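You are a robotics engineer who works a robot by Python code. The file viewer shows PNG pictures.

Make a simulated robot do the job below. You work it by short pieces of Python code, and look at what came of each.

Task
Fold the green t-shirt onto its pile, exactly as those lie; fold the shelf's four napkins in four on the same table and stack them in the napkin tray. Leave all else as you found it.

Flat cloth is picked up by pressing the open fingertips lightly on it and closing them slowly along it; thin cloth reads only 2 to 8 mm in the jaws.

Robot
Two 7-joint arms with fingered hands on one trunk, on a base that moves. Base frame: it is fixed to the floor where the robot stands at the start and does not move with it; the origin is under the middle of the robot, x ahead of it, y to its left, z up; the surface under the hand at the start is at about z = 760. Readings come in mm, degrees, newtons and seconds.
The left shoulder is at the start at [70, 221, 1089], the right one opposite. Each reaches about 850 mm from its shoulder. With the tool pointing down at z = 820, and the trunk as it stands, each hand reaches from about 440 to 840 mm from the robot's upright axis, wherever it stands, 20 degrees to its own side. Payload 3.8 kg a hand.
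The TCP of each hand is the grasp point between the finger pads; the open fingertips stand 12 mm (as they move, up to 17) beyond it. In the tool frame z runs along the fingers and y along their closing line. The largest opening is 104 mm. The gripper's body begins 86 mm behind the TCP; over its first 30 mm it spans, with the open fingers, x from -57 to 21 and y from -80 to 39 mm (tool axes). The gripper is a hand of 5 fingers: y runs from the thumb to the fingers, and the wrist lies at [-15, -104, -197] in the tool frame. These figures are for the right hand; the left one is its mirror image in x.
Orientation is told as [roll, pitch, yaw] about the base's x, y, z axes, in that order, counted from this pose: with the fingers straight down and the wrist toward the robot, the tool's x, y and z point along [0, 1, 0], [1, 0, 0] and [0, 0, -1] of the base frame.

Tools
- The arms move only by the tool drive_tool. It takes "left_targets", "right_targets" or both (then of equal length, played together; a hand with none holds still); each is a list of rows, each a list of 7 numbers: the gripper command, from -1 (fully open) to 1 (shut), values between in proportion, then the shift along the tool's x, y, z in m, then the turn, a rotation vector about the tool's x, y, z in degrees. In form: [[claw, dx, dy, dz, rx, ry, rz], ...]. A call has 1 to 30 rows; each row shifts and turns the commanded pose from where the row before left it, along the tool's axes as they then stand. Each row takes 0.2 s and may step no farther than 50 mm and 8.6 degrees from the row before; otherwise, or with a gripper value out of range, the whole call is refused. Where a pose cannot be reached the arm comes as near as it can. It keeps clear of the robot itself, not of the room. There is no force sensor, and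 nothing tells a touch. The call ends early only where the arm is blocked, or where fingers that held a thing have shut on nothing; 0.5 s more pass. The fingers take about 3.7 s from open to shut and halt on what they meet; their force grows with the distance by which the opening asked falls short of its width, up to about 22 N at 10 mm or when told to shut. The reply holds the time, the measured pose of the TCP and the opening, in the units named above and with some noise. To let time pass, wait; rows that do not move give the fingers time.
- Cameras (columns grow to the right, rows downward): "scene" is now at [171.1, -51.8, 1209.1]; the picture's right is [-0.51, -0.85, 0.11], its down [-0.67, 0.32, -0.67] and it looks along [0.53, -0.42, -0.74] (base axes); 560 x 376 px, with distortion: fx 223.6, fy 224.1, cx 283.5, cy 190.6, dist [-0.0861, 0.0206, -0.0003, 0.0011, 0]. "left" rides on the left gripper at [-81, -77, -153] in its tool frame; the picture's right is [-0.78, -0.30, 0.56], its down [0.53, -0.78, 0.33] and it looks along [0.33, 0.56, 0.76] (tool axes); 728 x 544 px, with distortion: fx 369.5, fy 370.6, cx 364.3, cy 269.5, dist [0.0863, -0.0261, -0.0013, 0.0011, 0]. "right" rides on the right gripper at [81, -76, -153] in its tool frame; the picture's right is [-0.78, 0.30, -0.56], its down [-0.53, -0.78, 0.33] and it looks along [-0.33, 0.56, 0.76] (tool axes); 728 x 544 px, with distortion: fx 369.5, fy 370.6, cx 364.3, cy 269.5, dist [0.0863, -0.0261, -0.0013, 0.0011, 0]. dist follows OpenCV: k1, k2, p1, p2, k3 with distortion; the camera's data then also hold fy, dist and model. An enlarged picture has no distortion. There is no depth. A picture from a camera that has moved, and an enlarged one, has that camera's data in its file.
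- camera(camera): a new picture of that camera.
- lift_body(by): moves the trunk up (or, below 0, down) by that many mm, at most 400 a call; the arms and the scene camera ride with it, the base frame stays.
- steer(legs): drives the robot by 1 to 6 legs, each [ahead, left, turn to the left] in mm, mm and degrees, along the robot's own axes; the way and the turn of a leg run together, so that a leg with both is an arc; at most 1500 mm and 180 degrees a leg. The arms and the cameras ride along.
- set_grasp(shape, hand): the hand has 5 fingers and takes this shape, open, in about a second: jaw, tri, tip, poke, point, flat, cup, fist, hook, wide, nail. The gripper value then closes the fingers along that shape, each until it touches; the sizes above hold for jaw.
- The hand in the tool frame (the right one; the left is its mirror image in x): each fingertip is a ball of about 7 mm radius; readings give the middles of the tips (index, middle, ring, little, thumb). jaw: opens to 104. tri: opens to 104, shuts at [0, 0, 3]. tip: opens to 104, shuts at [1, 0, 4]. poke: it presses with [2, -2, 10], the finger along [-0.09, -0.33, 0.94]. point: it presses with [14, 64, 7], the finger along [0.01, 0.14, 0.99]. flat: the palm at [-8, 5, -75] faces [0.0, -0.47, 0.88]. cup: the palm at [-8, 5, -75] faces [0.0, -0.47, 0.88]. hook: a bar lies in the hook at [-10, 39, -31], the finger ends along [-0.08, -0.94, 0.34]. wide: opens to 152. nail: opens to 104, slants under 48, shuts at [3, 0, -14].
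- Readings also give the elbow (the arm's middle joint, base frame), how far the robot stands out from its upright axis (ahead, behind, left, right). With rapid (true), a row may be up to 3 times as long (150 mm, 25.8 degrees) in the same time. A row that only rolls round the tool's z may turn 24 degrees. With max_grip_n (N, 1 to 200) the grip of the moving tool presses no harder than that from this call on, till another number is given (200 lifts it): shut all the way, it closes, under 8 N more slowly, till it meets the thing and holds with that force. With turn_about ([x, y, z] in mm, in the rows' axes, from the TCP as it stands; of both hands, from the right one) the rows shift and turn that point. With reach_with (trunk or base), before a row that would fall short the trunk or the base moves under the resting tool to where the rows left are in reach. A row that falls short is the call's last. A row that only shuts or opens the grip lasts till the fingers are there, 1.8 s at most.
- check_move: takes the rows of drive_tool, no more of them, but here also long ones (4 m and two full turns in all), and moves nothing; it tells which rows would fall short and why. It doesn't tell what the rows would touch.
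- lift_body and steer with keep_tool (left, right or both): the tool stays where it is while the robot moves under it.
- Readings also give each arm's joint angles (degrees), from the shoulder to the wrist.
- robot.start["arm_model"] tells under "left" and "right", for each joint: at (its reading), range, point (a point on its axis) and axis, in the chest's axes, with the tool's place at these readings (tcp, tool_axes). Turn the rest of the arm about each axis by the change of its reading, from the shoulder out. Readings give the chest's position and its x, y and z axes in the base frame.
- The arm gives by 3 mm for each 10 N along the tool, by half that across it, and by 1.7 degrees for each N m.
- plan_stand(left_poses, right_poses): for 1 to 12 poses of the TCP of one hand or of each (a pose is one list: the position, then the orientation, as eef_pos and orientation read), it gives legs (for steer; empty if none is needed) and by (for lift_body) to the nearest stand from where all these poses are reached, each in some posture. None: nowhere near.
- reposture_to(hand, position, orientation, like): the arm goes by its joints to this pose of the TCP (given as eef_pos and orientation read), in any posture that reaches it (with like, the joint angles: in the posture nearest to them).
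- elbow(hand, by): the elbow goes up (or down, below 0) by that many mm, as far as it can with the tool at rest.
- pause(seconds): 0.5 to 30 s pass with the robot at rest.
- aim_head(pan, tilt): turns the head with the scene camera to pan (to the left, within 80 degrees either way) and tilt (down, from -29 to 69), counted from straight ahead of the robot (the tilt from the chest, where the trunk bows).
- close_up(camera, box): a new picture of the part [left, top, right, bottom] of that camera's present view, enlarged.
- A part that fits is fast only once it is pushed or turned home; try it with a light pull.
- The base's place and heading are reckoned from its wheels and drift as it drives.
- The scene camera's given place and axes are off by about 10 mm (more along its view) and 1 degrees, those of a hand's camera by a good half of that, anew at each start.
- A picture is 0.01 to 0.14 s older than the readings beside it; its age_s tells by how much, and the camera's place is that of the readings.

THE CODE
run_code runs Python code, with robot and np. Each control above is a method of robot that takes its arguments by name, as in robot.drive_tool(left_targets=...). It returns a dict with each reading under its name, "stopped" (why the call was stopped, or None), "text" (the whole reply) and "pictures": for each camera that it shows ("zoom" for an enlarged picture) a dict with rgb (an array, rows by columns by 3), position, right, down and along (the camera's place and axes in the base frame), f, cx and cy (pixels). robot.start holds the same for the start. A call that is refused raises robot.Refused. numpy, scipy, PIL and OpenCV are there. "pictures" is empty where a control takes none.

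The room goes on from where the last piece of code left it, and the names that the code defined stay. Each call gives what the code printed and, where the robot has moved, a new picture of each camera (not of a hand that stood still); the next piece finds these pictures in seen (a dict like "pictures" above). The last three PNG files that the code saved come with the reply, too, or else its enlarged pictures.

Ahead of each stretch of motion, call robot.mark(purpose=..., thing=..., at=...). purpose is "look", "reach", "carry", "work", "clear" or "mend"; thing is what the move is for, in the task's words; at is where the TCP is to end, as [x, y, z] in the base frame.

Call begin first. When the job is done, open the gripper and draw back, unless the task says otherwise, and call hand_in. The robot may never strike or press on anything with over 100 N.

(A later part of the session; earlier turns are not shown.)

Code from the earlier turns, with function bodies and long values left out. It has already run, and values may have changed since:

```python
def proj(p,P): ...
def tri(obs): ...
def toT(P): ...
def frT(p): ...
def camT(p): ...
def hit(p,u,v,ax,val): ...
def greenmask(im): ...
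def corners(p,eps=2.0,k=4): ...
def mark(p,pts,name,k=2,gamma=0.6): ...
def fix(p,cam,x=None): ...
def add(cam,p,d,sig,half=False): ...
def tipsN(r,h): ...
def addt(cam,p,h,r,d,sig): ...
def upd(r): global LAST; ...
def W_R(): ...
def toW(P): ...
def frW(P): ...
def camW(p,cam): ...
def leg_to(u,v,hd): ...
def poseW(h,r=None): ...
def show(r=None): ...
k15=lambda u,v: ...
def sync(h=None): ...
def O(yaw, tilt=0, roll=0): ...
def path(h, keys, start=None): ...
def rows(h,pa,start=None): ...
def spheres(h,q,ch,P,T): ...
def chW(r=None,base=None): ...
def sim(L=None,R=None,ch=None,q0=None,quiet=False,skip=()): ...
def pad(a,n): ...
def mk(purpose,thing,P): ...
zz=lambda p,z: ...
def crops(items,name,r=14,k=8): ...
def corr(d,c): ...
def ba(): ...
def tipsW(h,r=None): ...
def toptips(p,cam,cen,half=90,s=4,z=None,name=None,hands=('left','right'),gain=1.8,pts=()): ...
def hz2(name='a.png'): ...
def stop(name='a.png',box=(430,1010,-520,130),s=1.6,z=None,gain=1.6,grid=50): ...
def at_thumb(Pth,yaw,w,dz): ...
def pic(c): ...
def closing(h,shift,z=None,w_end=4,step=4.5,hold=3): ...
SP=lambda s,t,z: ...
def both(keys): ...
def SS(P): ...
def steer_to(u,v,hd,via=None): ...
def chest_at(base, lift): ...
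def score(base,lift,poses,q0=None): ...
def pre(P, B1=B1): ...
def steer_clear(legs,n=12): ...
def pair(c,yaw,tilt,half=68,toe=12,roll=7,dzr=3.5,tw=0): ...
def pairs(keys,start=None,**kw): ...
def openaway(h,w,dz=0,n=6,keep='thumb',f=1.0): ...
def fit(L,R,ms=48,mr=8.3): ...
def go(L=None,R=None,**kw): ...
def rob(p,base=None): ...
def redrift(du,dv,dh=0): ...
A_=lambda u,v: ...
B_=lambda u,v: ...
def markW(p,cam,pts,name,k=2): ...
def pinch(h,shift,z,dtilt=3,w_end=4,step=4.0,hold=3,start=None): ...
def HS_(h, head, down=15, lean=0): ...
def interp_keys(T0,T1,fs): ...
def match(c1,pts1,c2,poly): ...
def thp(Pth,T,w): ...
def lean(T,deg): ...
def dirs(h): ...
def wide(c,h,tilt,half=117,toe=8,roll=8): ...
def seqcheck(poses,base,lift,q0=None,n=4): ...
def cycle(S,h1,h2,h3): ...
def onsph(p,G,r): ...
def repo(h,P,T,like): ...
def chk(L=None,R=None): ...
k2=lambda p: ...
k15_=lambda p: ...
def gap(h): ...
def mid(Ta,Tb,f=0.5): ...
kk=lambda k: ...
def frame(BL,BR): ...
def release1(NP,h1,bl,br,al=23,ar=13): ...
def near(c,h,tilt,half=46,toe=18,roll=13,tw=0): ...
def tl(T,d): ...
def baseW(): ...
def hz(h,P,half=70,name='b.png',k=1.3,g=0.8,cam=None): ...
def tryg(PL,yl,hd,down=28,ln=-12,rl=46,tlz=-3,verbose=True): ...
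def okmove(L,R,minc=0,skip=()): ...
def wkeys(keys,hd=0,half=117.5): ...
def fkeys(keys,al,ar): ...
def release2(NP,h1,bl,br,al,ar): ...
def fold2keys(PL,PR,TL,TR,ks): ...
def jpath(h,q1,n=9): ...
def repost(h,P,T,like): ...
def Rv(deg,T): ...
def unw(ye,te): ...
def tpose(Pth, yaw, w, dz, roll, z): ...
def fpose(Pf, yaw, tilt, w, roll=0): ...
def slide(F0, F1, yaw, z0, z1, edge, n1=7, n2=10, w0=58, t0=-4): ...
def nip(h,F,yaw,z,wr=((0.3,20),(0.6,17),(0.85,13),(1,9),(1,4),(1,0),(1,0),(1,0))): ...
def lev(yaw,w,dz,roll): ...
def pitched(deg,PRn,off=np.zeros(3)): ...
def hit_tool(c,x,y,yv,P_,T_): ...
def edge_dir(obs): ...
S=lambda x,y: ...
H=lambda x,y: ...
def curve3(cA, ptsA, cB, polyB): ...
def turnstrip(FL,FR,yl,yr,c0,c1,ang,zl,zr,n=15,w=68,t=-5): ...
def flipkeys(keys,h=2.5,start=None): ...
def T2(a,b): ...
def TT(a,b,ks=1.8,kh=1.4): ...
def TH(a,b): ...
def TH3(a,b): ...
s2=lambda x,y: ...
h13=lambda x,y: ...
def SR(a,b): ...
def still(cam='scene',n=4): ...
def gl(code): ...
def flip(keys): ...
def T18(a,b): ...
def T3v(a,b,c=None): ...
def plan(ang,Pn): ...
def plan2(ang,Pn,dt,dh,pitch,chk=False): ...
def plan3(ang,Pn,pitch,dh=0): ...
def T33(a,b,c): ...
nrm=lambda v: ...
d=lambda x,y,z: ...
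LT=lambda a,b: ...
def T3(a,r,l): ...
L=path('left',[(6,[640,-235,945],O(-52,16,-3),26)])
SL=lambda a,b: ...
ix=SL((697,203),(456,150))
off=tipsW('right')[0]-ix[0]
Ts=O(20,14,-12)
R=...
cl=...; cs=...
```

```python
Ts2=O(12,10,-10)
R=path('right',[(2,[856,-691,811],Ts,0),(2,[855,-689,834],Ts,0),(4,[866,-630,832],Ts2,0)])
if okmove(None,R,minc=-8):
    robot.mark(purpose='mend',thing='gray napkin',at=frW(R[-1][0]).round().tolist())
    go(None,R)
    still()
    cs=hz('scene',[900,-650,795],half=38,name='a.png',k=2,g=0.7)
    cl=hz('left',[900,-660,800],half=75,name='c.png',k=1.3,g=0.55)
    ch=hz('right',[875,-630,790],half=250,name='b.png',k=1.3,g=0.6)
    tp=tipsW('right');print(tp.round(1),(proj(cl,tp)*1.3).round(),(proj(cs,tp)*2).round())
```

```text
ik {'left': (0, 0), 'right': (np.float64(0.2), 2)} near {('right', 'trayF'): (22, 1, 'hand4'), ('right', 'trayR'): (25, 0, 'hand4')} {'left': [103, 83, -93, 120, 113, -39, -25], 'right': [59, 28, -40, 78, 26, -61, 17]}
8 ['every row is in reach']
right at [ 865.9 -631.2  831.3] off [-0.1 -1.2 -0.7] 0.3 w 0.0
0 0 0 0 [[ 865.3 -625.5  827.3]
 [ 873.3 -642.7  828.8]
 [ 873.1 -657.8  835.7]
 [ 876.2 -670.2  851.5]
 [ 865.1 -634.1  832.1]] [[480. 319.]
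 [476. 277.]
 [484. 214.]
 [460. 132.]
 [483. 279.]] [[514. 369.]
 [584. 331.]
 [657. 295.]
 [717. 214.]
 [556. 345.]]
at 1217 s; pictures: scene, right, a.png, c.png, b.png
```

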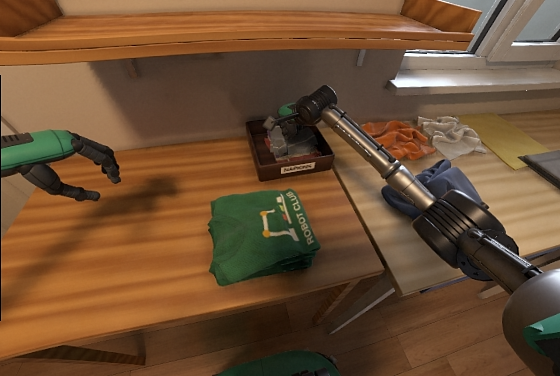

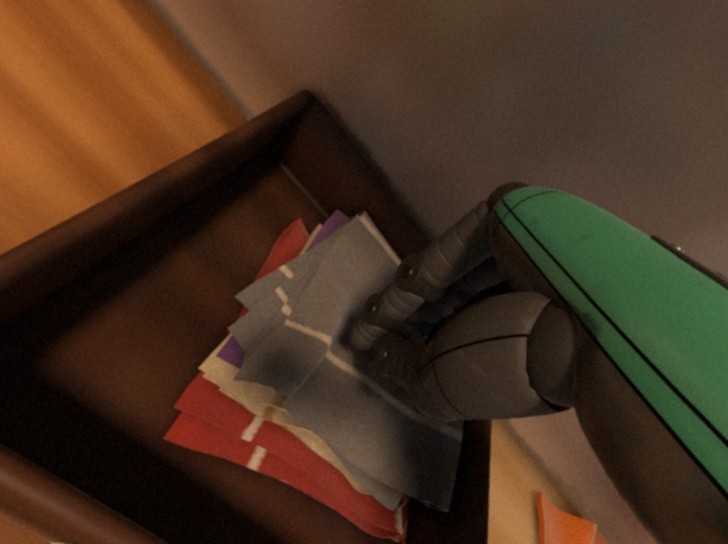

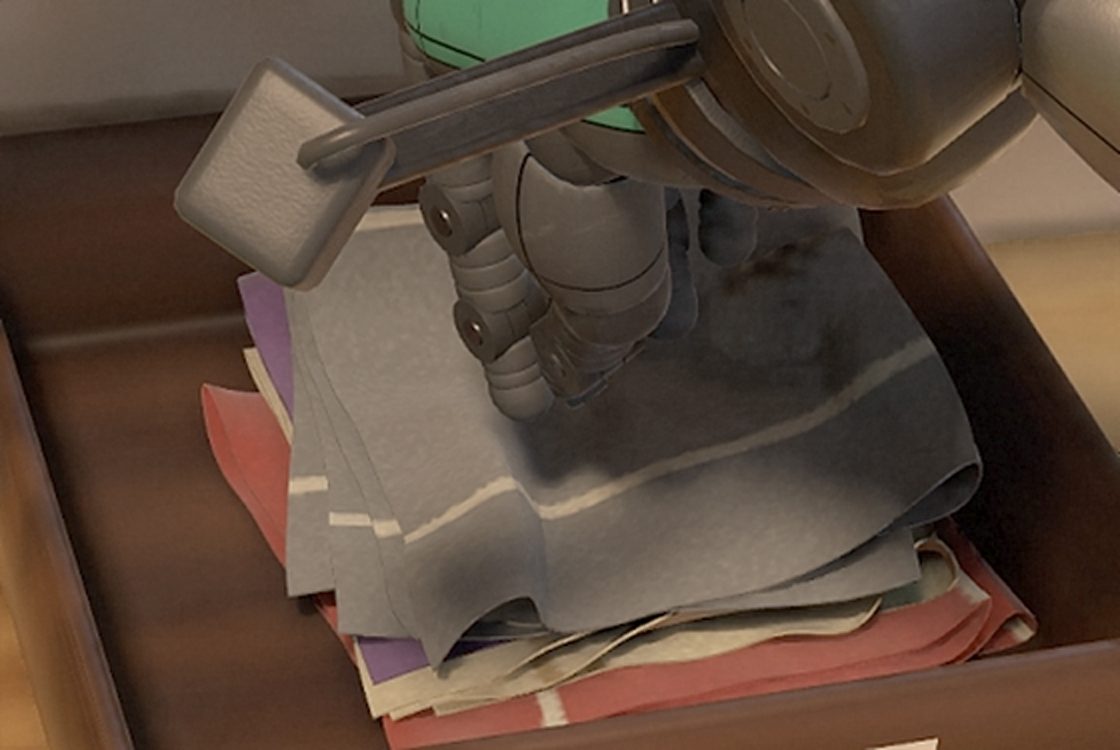

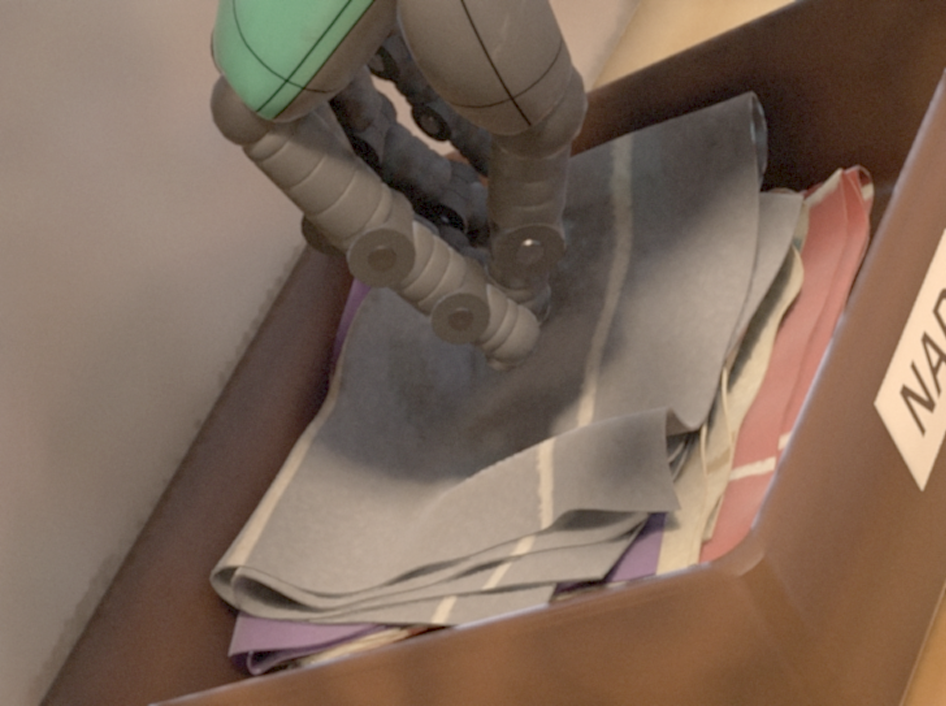

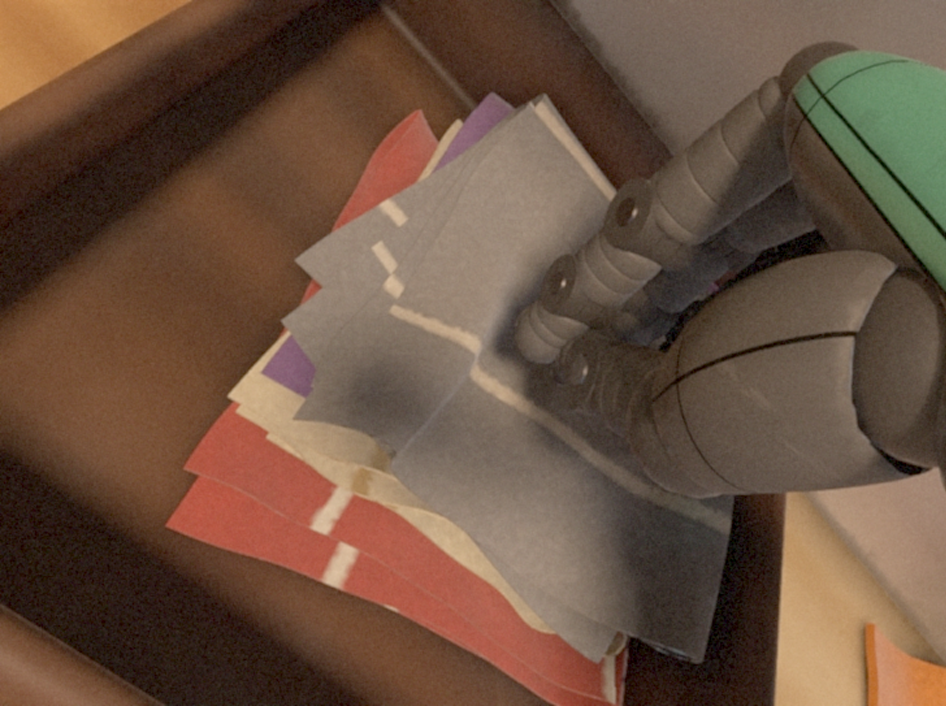

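```python
R=path('right',[(2,[858,-634,807],Ts2,0),(3,[865,-613,802],Ts2,0)])
if okmove(None,R,minc=-8):
    robot.mark(purpose='mend',thing='gray napkin',at=frW(R[-1][0]).round().tolist())
    go(None,R)
    still()
    cs=hz('scene',[900,-650,795],half=38,name='a.png',k=2,g=0.7)
    cl=hz('left',[900,-660,800],half=75,name='c.png',k=1.3,g=0.55)
    ch=hz('right',[875,-630,790],half=290,name='b.png',k=1.3,g=0.6)
    print(tipsW('right').round(1))
```

```text
ik {'left': (0, 0), 'right': (np.float64(0.3), 0)} near {('right', 'trayF'): (22, 3, 'hand4')} {'left': [103, 83, -93, 120, 113, -39, -25], 'right': [57, 25, -42, 75, 22, -58, 19]}
5 ['every row is in reach']
right at [ 864.5 -613.   801.1] off [-0.5 -0.  -0.9] 0.2 w 0.0
77 5 3 1 [[ 861.2 -604.   797.6]
 [ 868.8 -624.4  800.3]
 [ 869.7 -640.7  804.8]
 [ 871.8 -652.7  820.9]
 [ 869.9 -612.1  804.5]]
at 1224 s; pictures: scene, right, a.png, c.png, b.png
```

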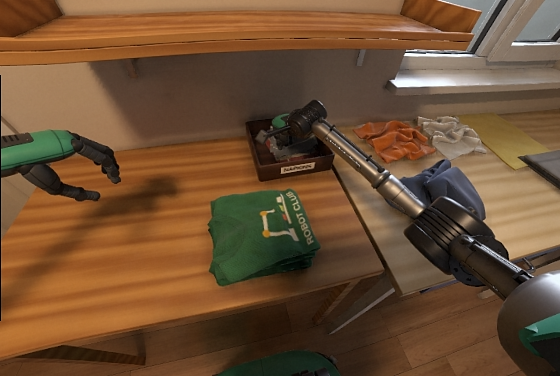

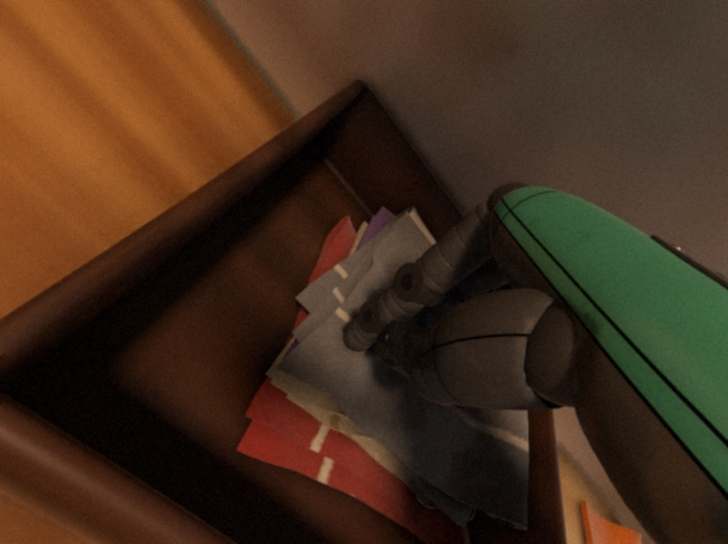

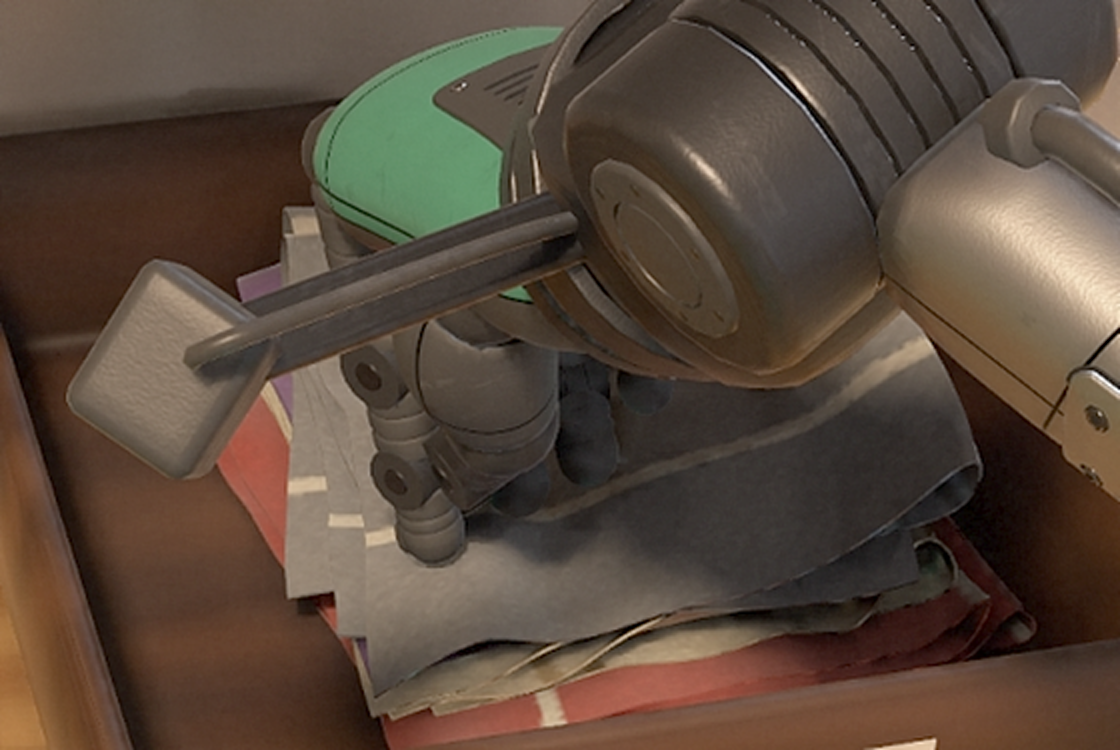

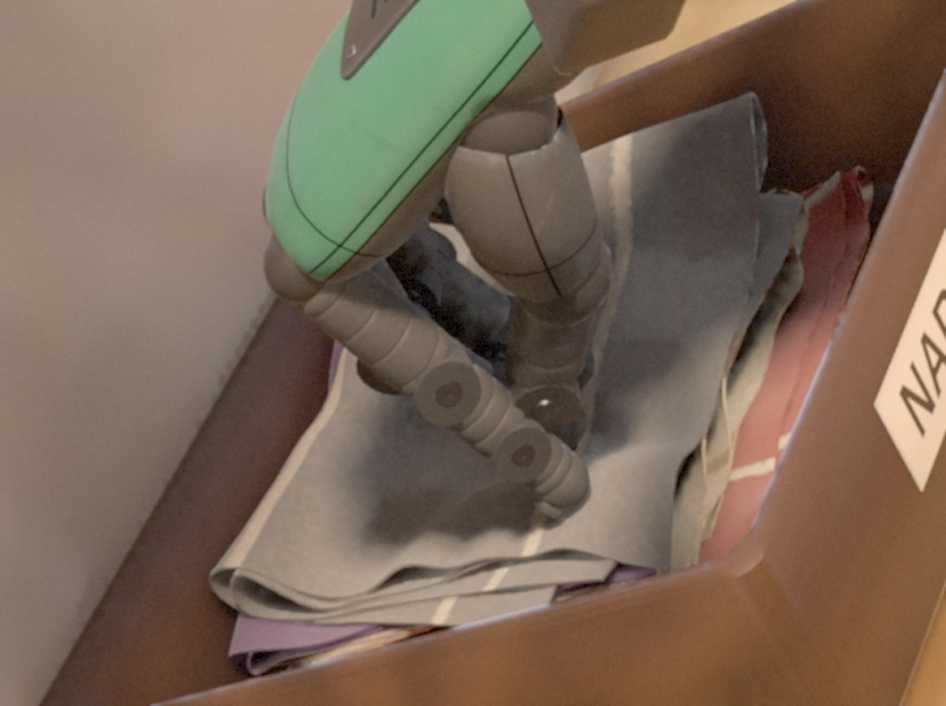

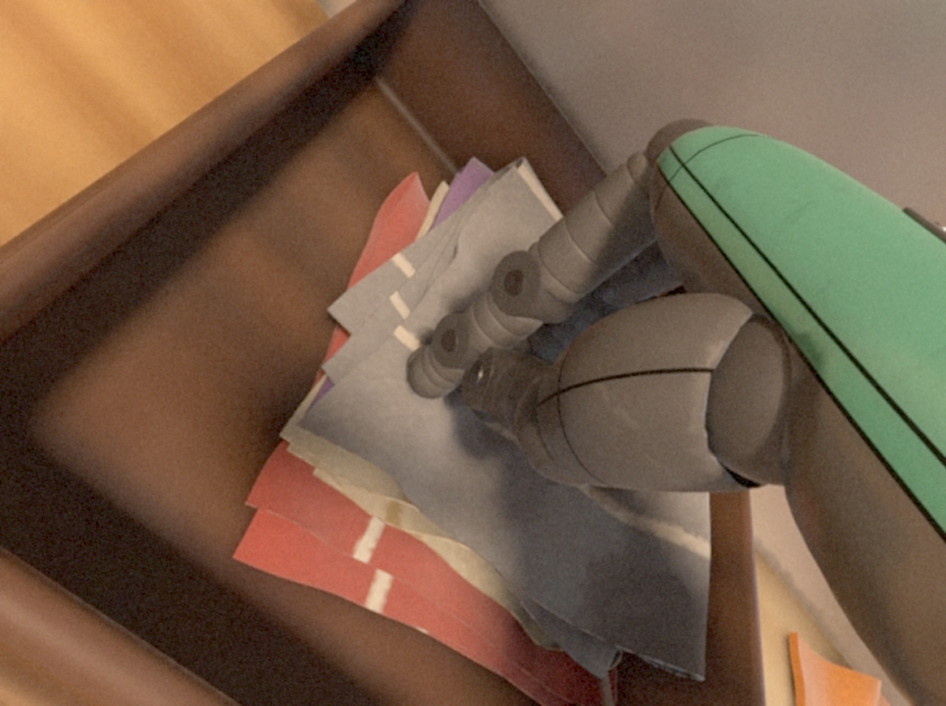

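```python
R=path('right',[(3,[874,-604,799.5],Ts2,0),(2,[873,-604,826],Ts2,0),(3,[830,-625,862],O(8,12,-6),10),(3,[770,-660,888],O(4,12,-2),22)])
if okmove(None,R,minc=-8):
    robot.mark(purpose='mend',thing='gray napkin',at=frW([874,-604,800]).round().tolist())
    go(None,R)
    still()
    cs=hz('scene',[900,-650,795],half=38,name='a.png',k=2,g=0.7)
    cl=hz('left',[900,-660,800],half=75,name='c.png',k=1.3,g=0.55)
    ch=hz('right',[895,-650,790],half=200,name='b.png',k=1.3,g=0.6)
```

```text
ik {'left': (0, 0), 'right': (np.float64(0.2), 0)} near {('right', 'shelf'): (25, 6, 'wrist'), ('right', 'trayF'): (27, 0, 'hand4'), ('right', 'lip'): (24, 6, 'wrist')} {'left': [103, 83, -93, 120, 113, -39, -25], 'right': [45, 42, -28, 108, 30, -73, 30]}
11 ['every row is in reach']
right at [ 769.1 -660.2  887.4] off [-0.9 -0.2 -0.6] 0.2 w 21.2
0 0 0 0
at 1229 s; pictures: scene, right, a.png, c.png, b.png
```

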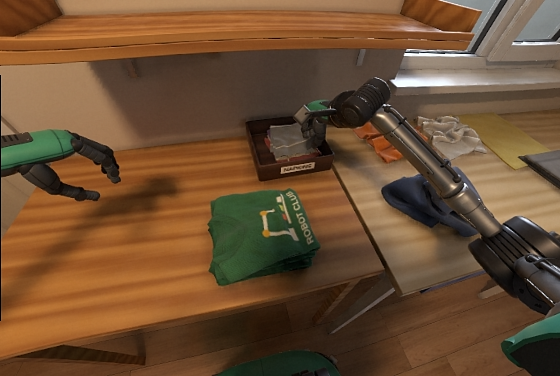

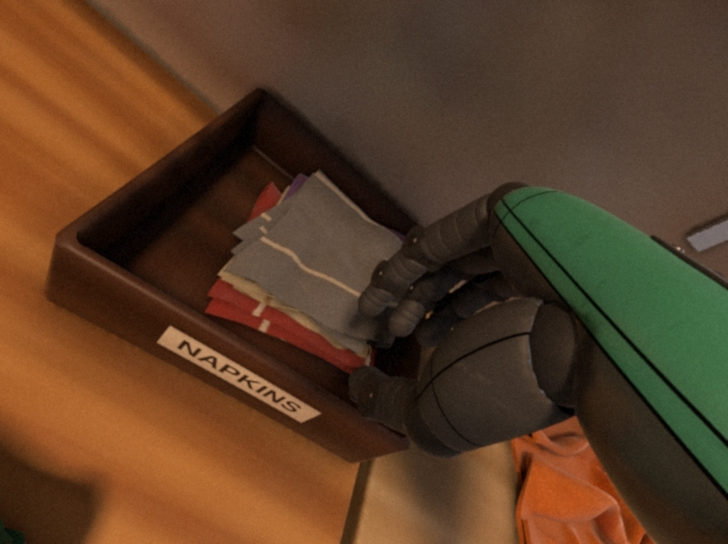

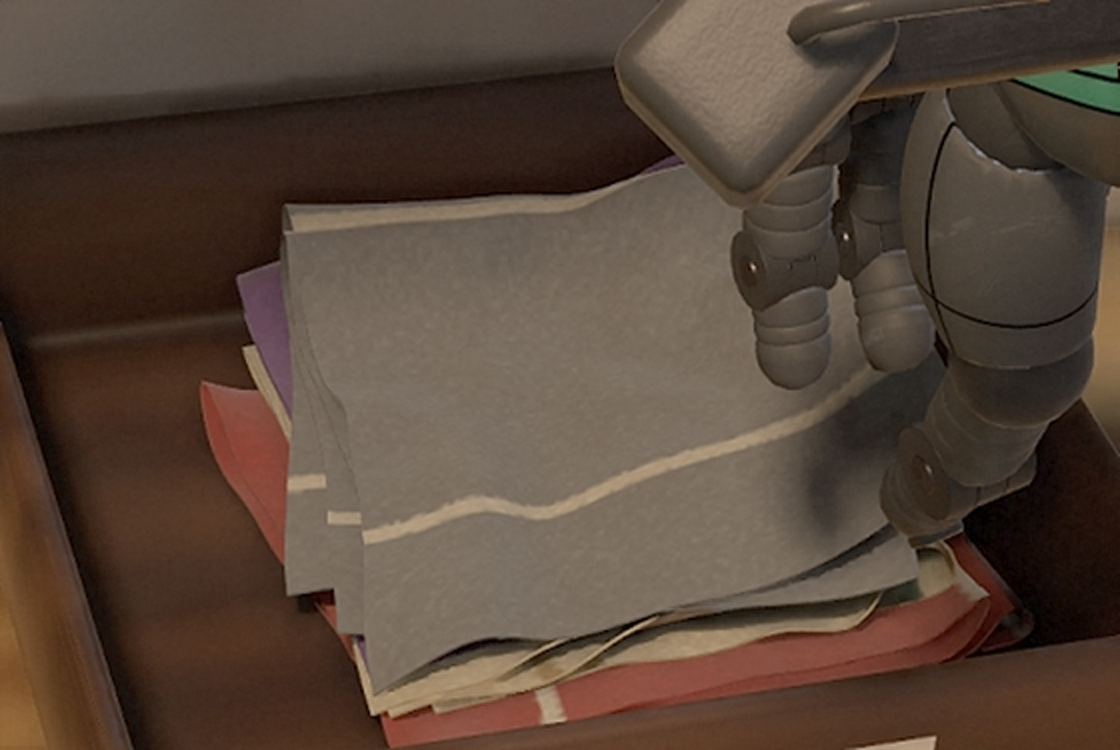

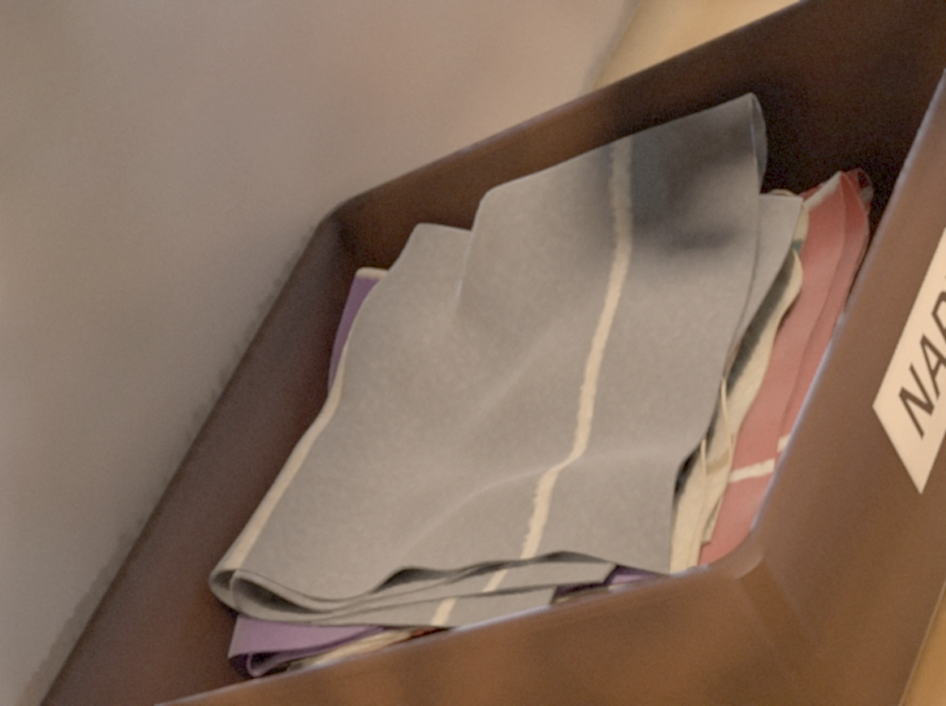

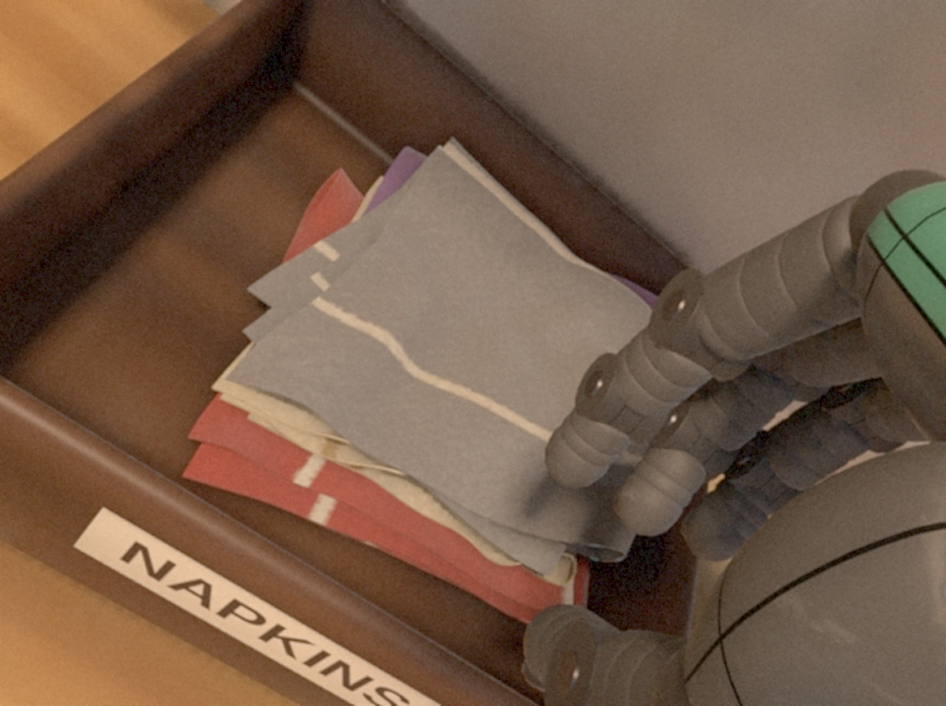

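```python
def M3(a,r,l):
    obs=([(cs,*s2(*a))] if a else [])+([(ch,*h13(*r))] if r else [])+([(cl,*h13(*l))] if l else [])
    return tri(obs)
for nm,a,r,l in [('ply1 corner',(373,693),(229,376),None),('ply3 corner',(338,633),(243,333),(609,578)),('ply4 corner',(287,596),(247,290),(553,598)),('ply1 stripe',(364,537),(315,301),(529,556)),('ply3 stripe',(329,517),(314,278),(492,588)),('ply4 stripe',(288,485),(318,246),(440,622)),('fold L outer top',(288,205),(451,138),(212,578)),('fold L inner',(284,233),(442,147),(233,572)),('ply34 FR',(917,580),(541,574),(802,196)),('ply12 FR',None,(622,555),(752,95)),('tray BL',None,None,None)][:-1]:
    print(nm,M3(a,r,l))
print('valley',hit(cl,*h13(345,597),1,-596),'wave',hit(cl,*h13(410,568),1,-597),'loop top',hit(cl,*h13(245,570),1,-598))
print('tray back inner',hit(ch,*h13(400,75),2,814),hit(ch,*h13(600,212),2,814))
```

```text
ply1 corner (array([ 842.4, -590.2,  766. ]), [1.8, 1.8])
ply3 corner (array([ 845.9, -584.8,  778.2]), [0.9, 4.5, 5.4])
ply4 corner (array([ 857.2, -577.1,  781.6]), [1.0, 5.2, 5.3])
ply1 stripe (array([ 872. , -596.6,  781.6]), [0.6, 4.3, 4.9])
ply3 stripe (array([ 883.5, -591.8,  778.5]), [0.9, 4.2, 5.0])
ply4 stripe (array([ 899.4, -586.3,  776.2]), [0.7, 4.4, 5.1])
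fold L outer top (array([ 972.9, -601.7,  798. ]), [1.0, 5.1, 5.7])
fold L inner (array([ 962.8, -599.7,  798.6]), [0.6, 5.2, 5.1])
ply34 FR (array([ 828.4, -706.7,  787.7]), [0.3, 3.9, 3.8])
ply12 FR (array([ 835.7, -720.2,  811. ]), [3.5, 3.5])
valley [ 927. -596.  781.] wave [ 903. -597.  784.] loop top [ 953. -598.  795.]
tray back inner [ 968. -571.  814.] [ 989. -669.  814.]
at 1229 s; pictures: none, as the robot has not moved
```

```python
Ts3=O(5,18,-8)
R=path('right',[(4,[868,-630,850],O(5,16,-5),0),(3,[922,-617,818],Ts3,0),(2,[929,-617,796],Ts3,0),(3,[950,-614,797],Ts3,0)])
if okmove(None,R,minc=-12):
    robot.mark(purpose='mend',thing='gray napkin',at=frW(R[-1][0]).round().tolist())
    go(None,R)
    still()
    cs=hz('scene',[900,-650,795],half=38,name='a.png',k=2,g=0.7)
    cl=hz('left',[900,-660,800],half=75,name='c.png',k=1.3,g=0.55)
    ch=hz('right',[895,-620,790],half=300,name='b.png',k=1.3,g=0.6)
    print(tipsW('right').round(1))
```

```text
ik {'left': (0, 0), 'right': (np.float64(0.3), 8)} near {('right', 'shelf'): (31, 2, 'wrist'), ('right', 'wall'): (1, 11, 'hand1'), ('right', 'trayB'): (32, 11, 'hand0'), ('right', 'lip'): (30, 2, 'wrist')} {'left': [103, 83, -93, 120, 113, -40, -25], 'right': [67, 13, -42, 46, 14, -40, 24]}
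12 ['every row is in reach']
right at [ 949.9 -615.2  796.1] off [-0.1 -1.2 -0.9] 0.3 w 0.0
0 0 0 0 [[ 954.8 -611.5  792.5]
 [ 952.1 -626.1  794.5]
 [ 951.1 -643.3  799.9]
 [ 950.4 -655.5  813.9]
 [ 948.  -617.9  793.6]]
at 1232 s; pictures: scene, right, a.png, c.png, b.png
```

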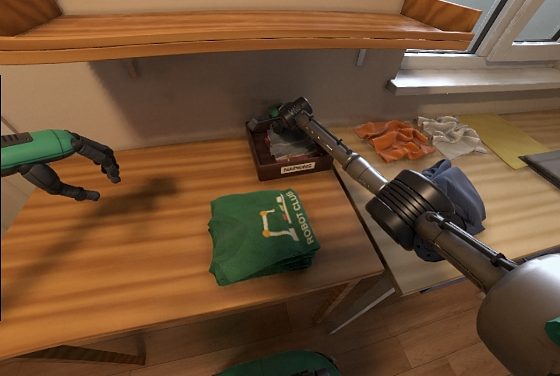

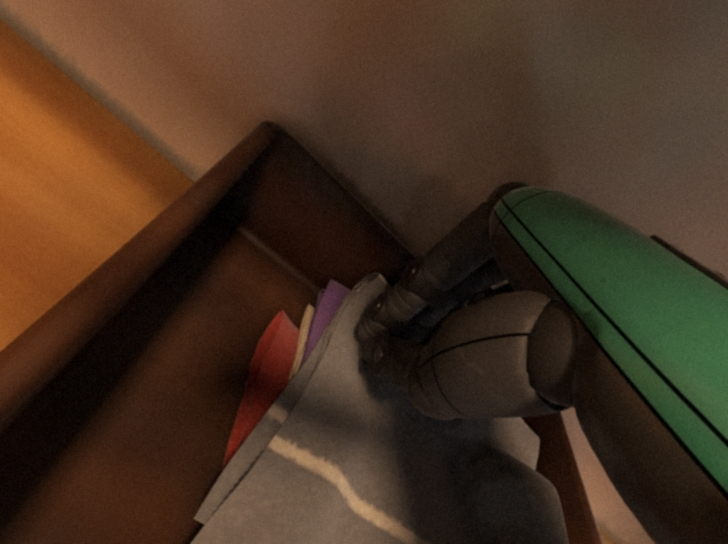

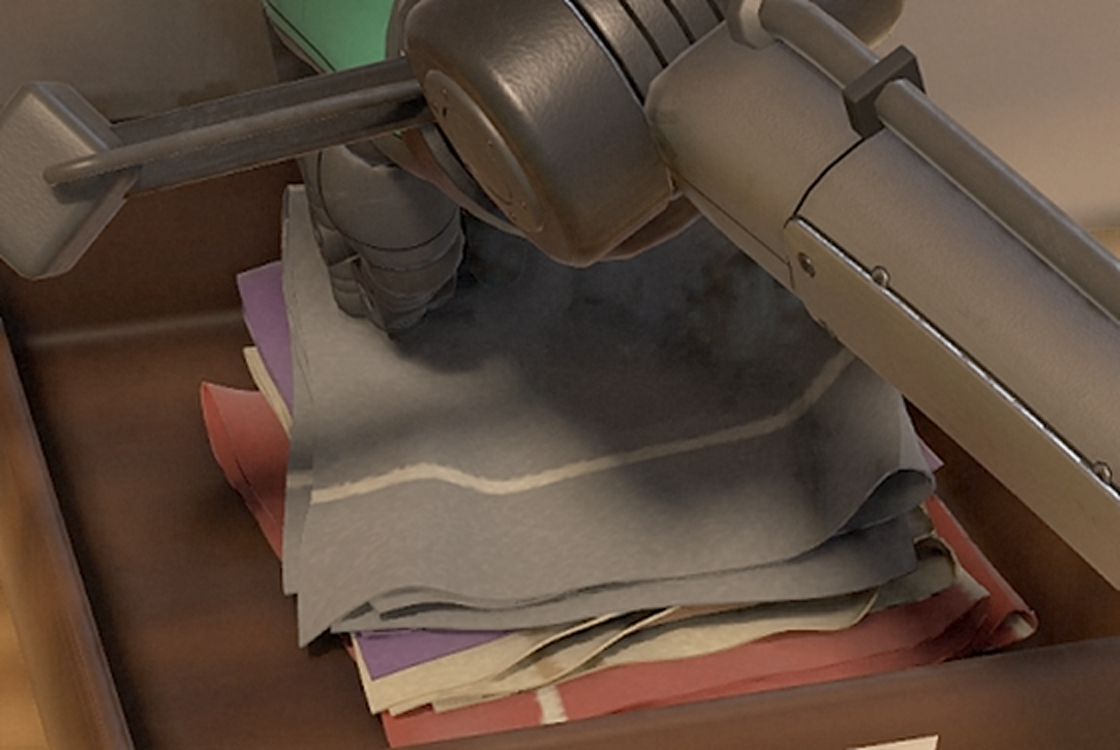

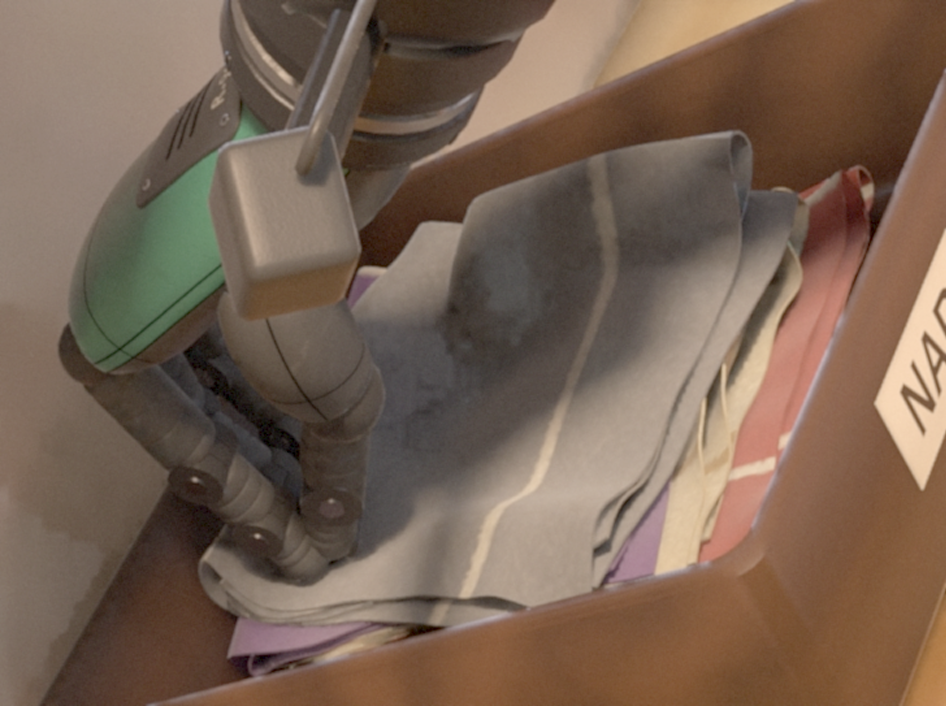

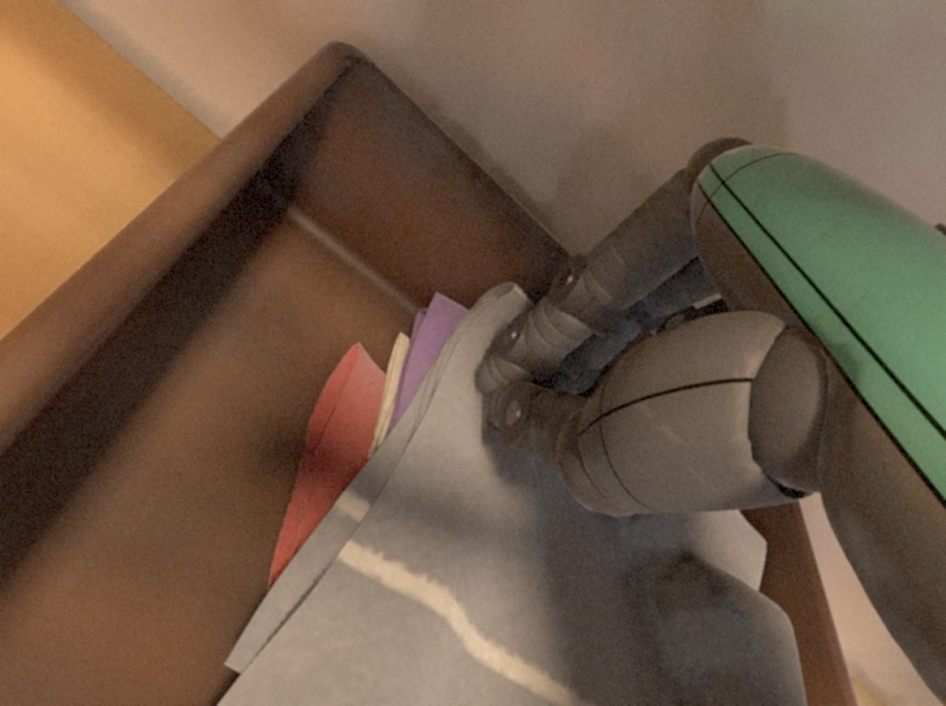

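```python
R=path('right',[(2,[948,-615,826],Ts3,0),(3,[868,-635,858],O(5,17,-4),10),(3,[770,-670,892],O(3,14,-1),28),(4,[660,-715,945],O(0,12),52),(6,[590,-745,965],O(0,12),88),(3,None,None,104)])
L=path('left',[(6,None,None,50),(12,[585,-200,960],O(-20,14,-2),104),(3,None,None,104)])
if okmove(L,R,minc=-12):
    robot.mark(purpose='clear',thing='gray napkin',at=frW(R[-1][0]).round().tolist())
    go(L,R)
    still()
    cs=hz('scene',[890,-640,795],half=50,name='a.png',k=2,g=0.7)
    ch=hz('right',[890,-640,790],half=130,name='b.png',k=1.3,g=0.6)
    c2=hz('scene',[575,-495,815],half=80,name='c.png',k=2,g=0.8)
```

```text
ik {'left': (np.float64(12.5), 17), 'right': (np.float64(6.3), 20)} near {('right', 'shelf'): (30, 4, 'wrist'), ('right', 'wall'): (1, 0, 'hand1'), ('right', 'lip'): (29, 4, 'wrist')} {'left': [107, 97, -91, 141, 73, -48, 31], 'right': [-3, 60, 30, 141, 55, -80, 31]}
21 ['every row is in reach']
left at [ 586.6 -199.8  960.2] off [1.6 0.2 0.2] 1.1 w 103.0
right at [ 590.  -746.2  964.4] off [-0.  -1.2 -0.6] 0.0 w 98.2
0 0 0 0
at 1238 s; pictures: scene, right, left, a.png, b.png, c.png
```

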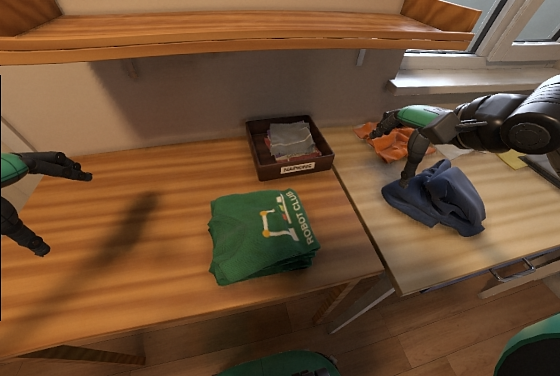

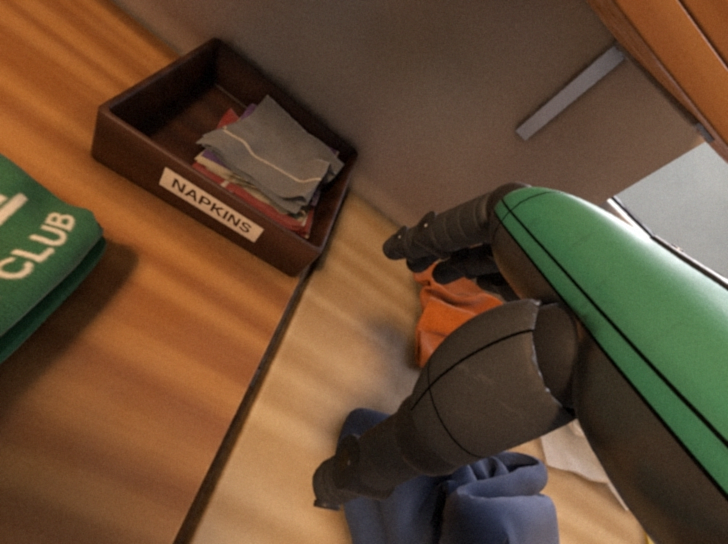

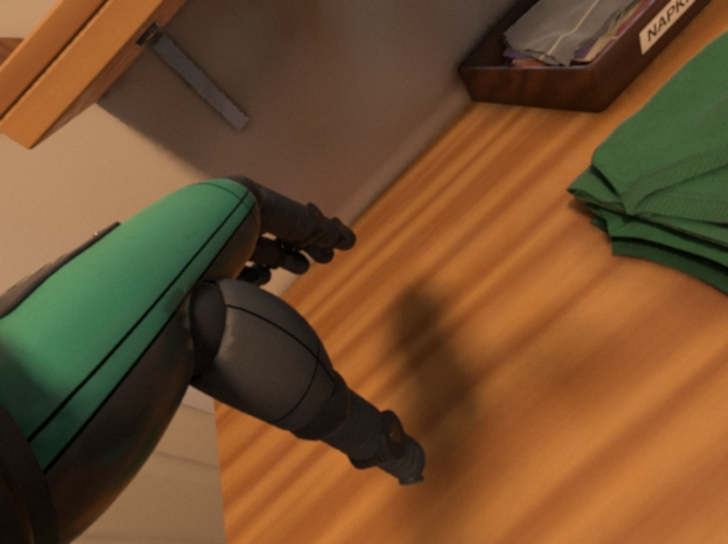

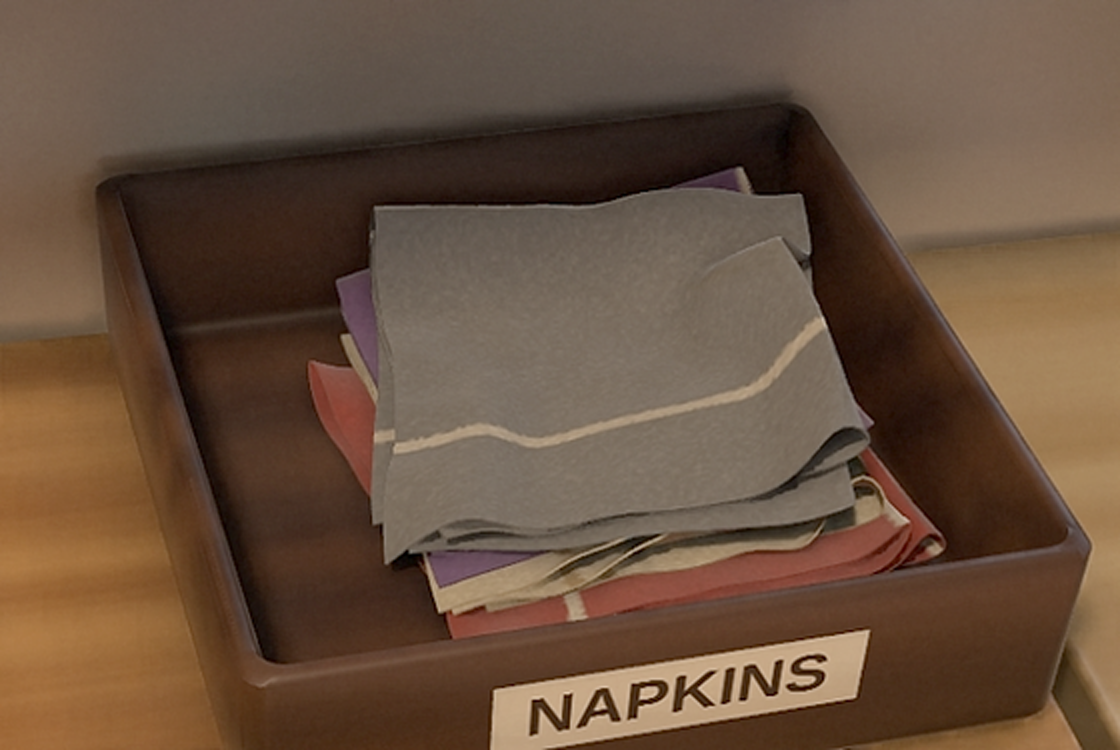

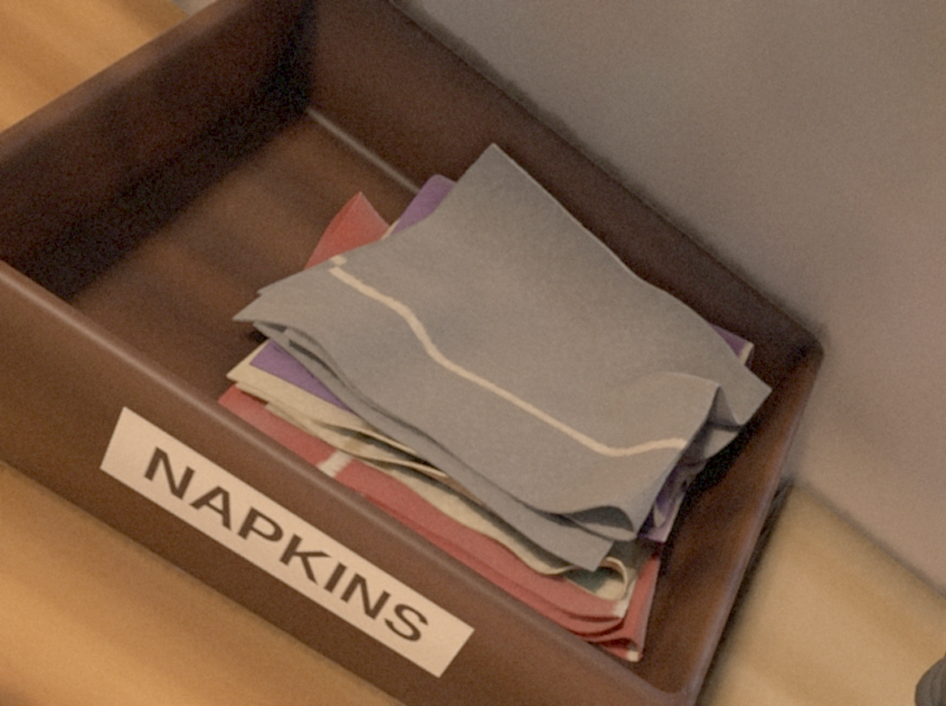

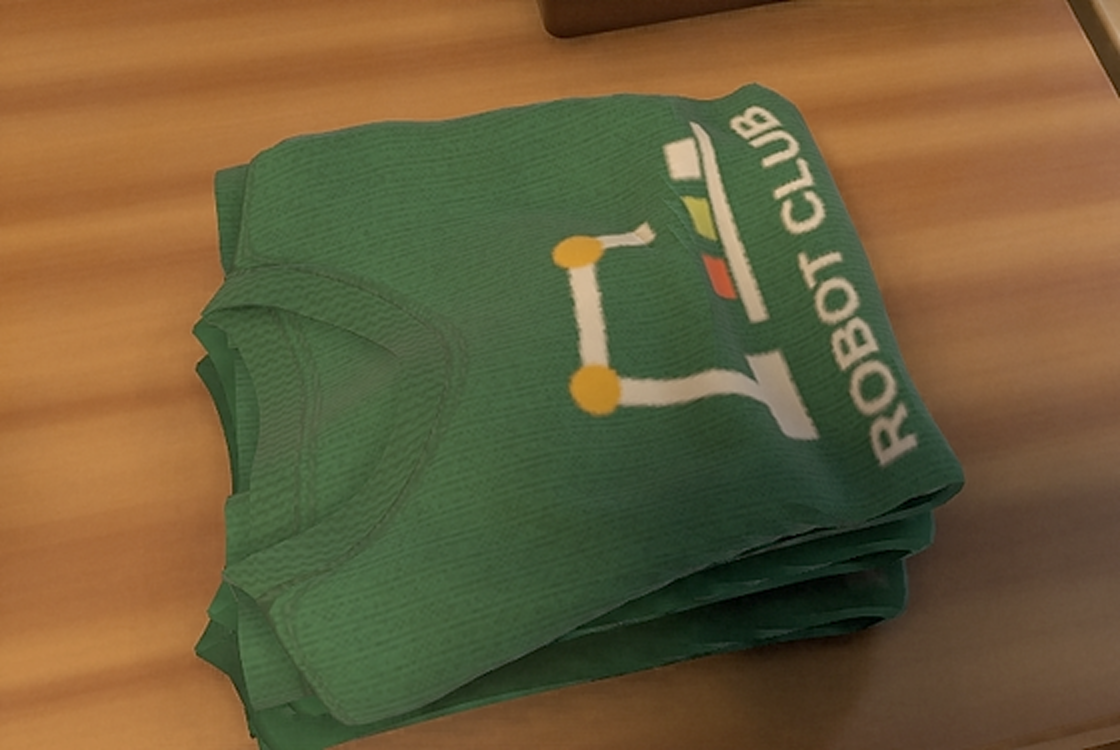

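Request:
hand_in()

```text
Handed in.
```

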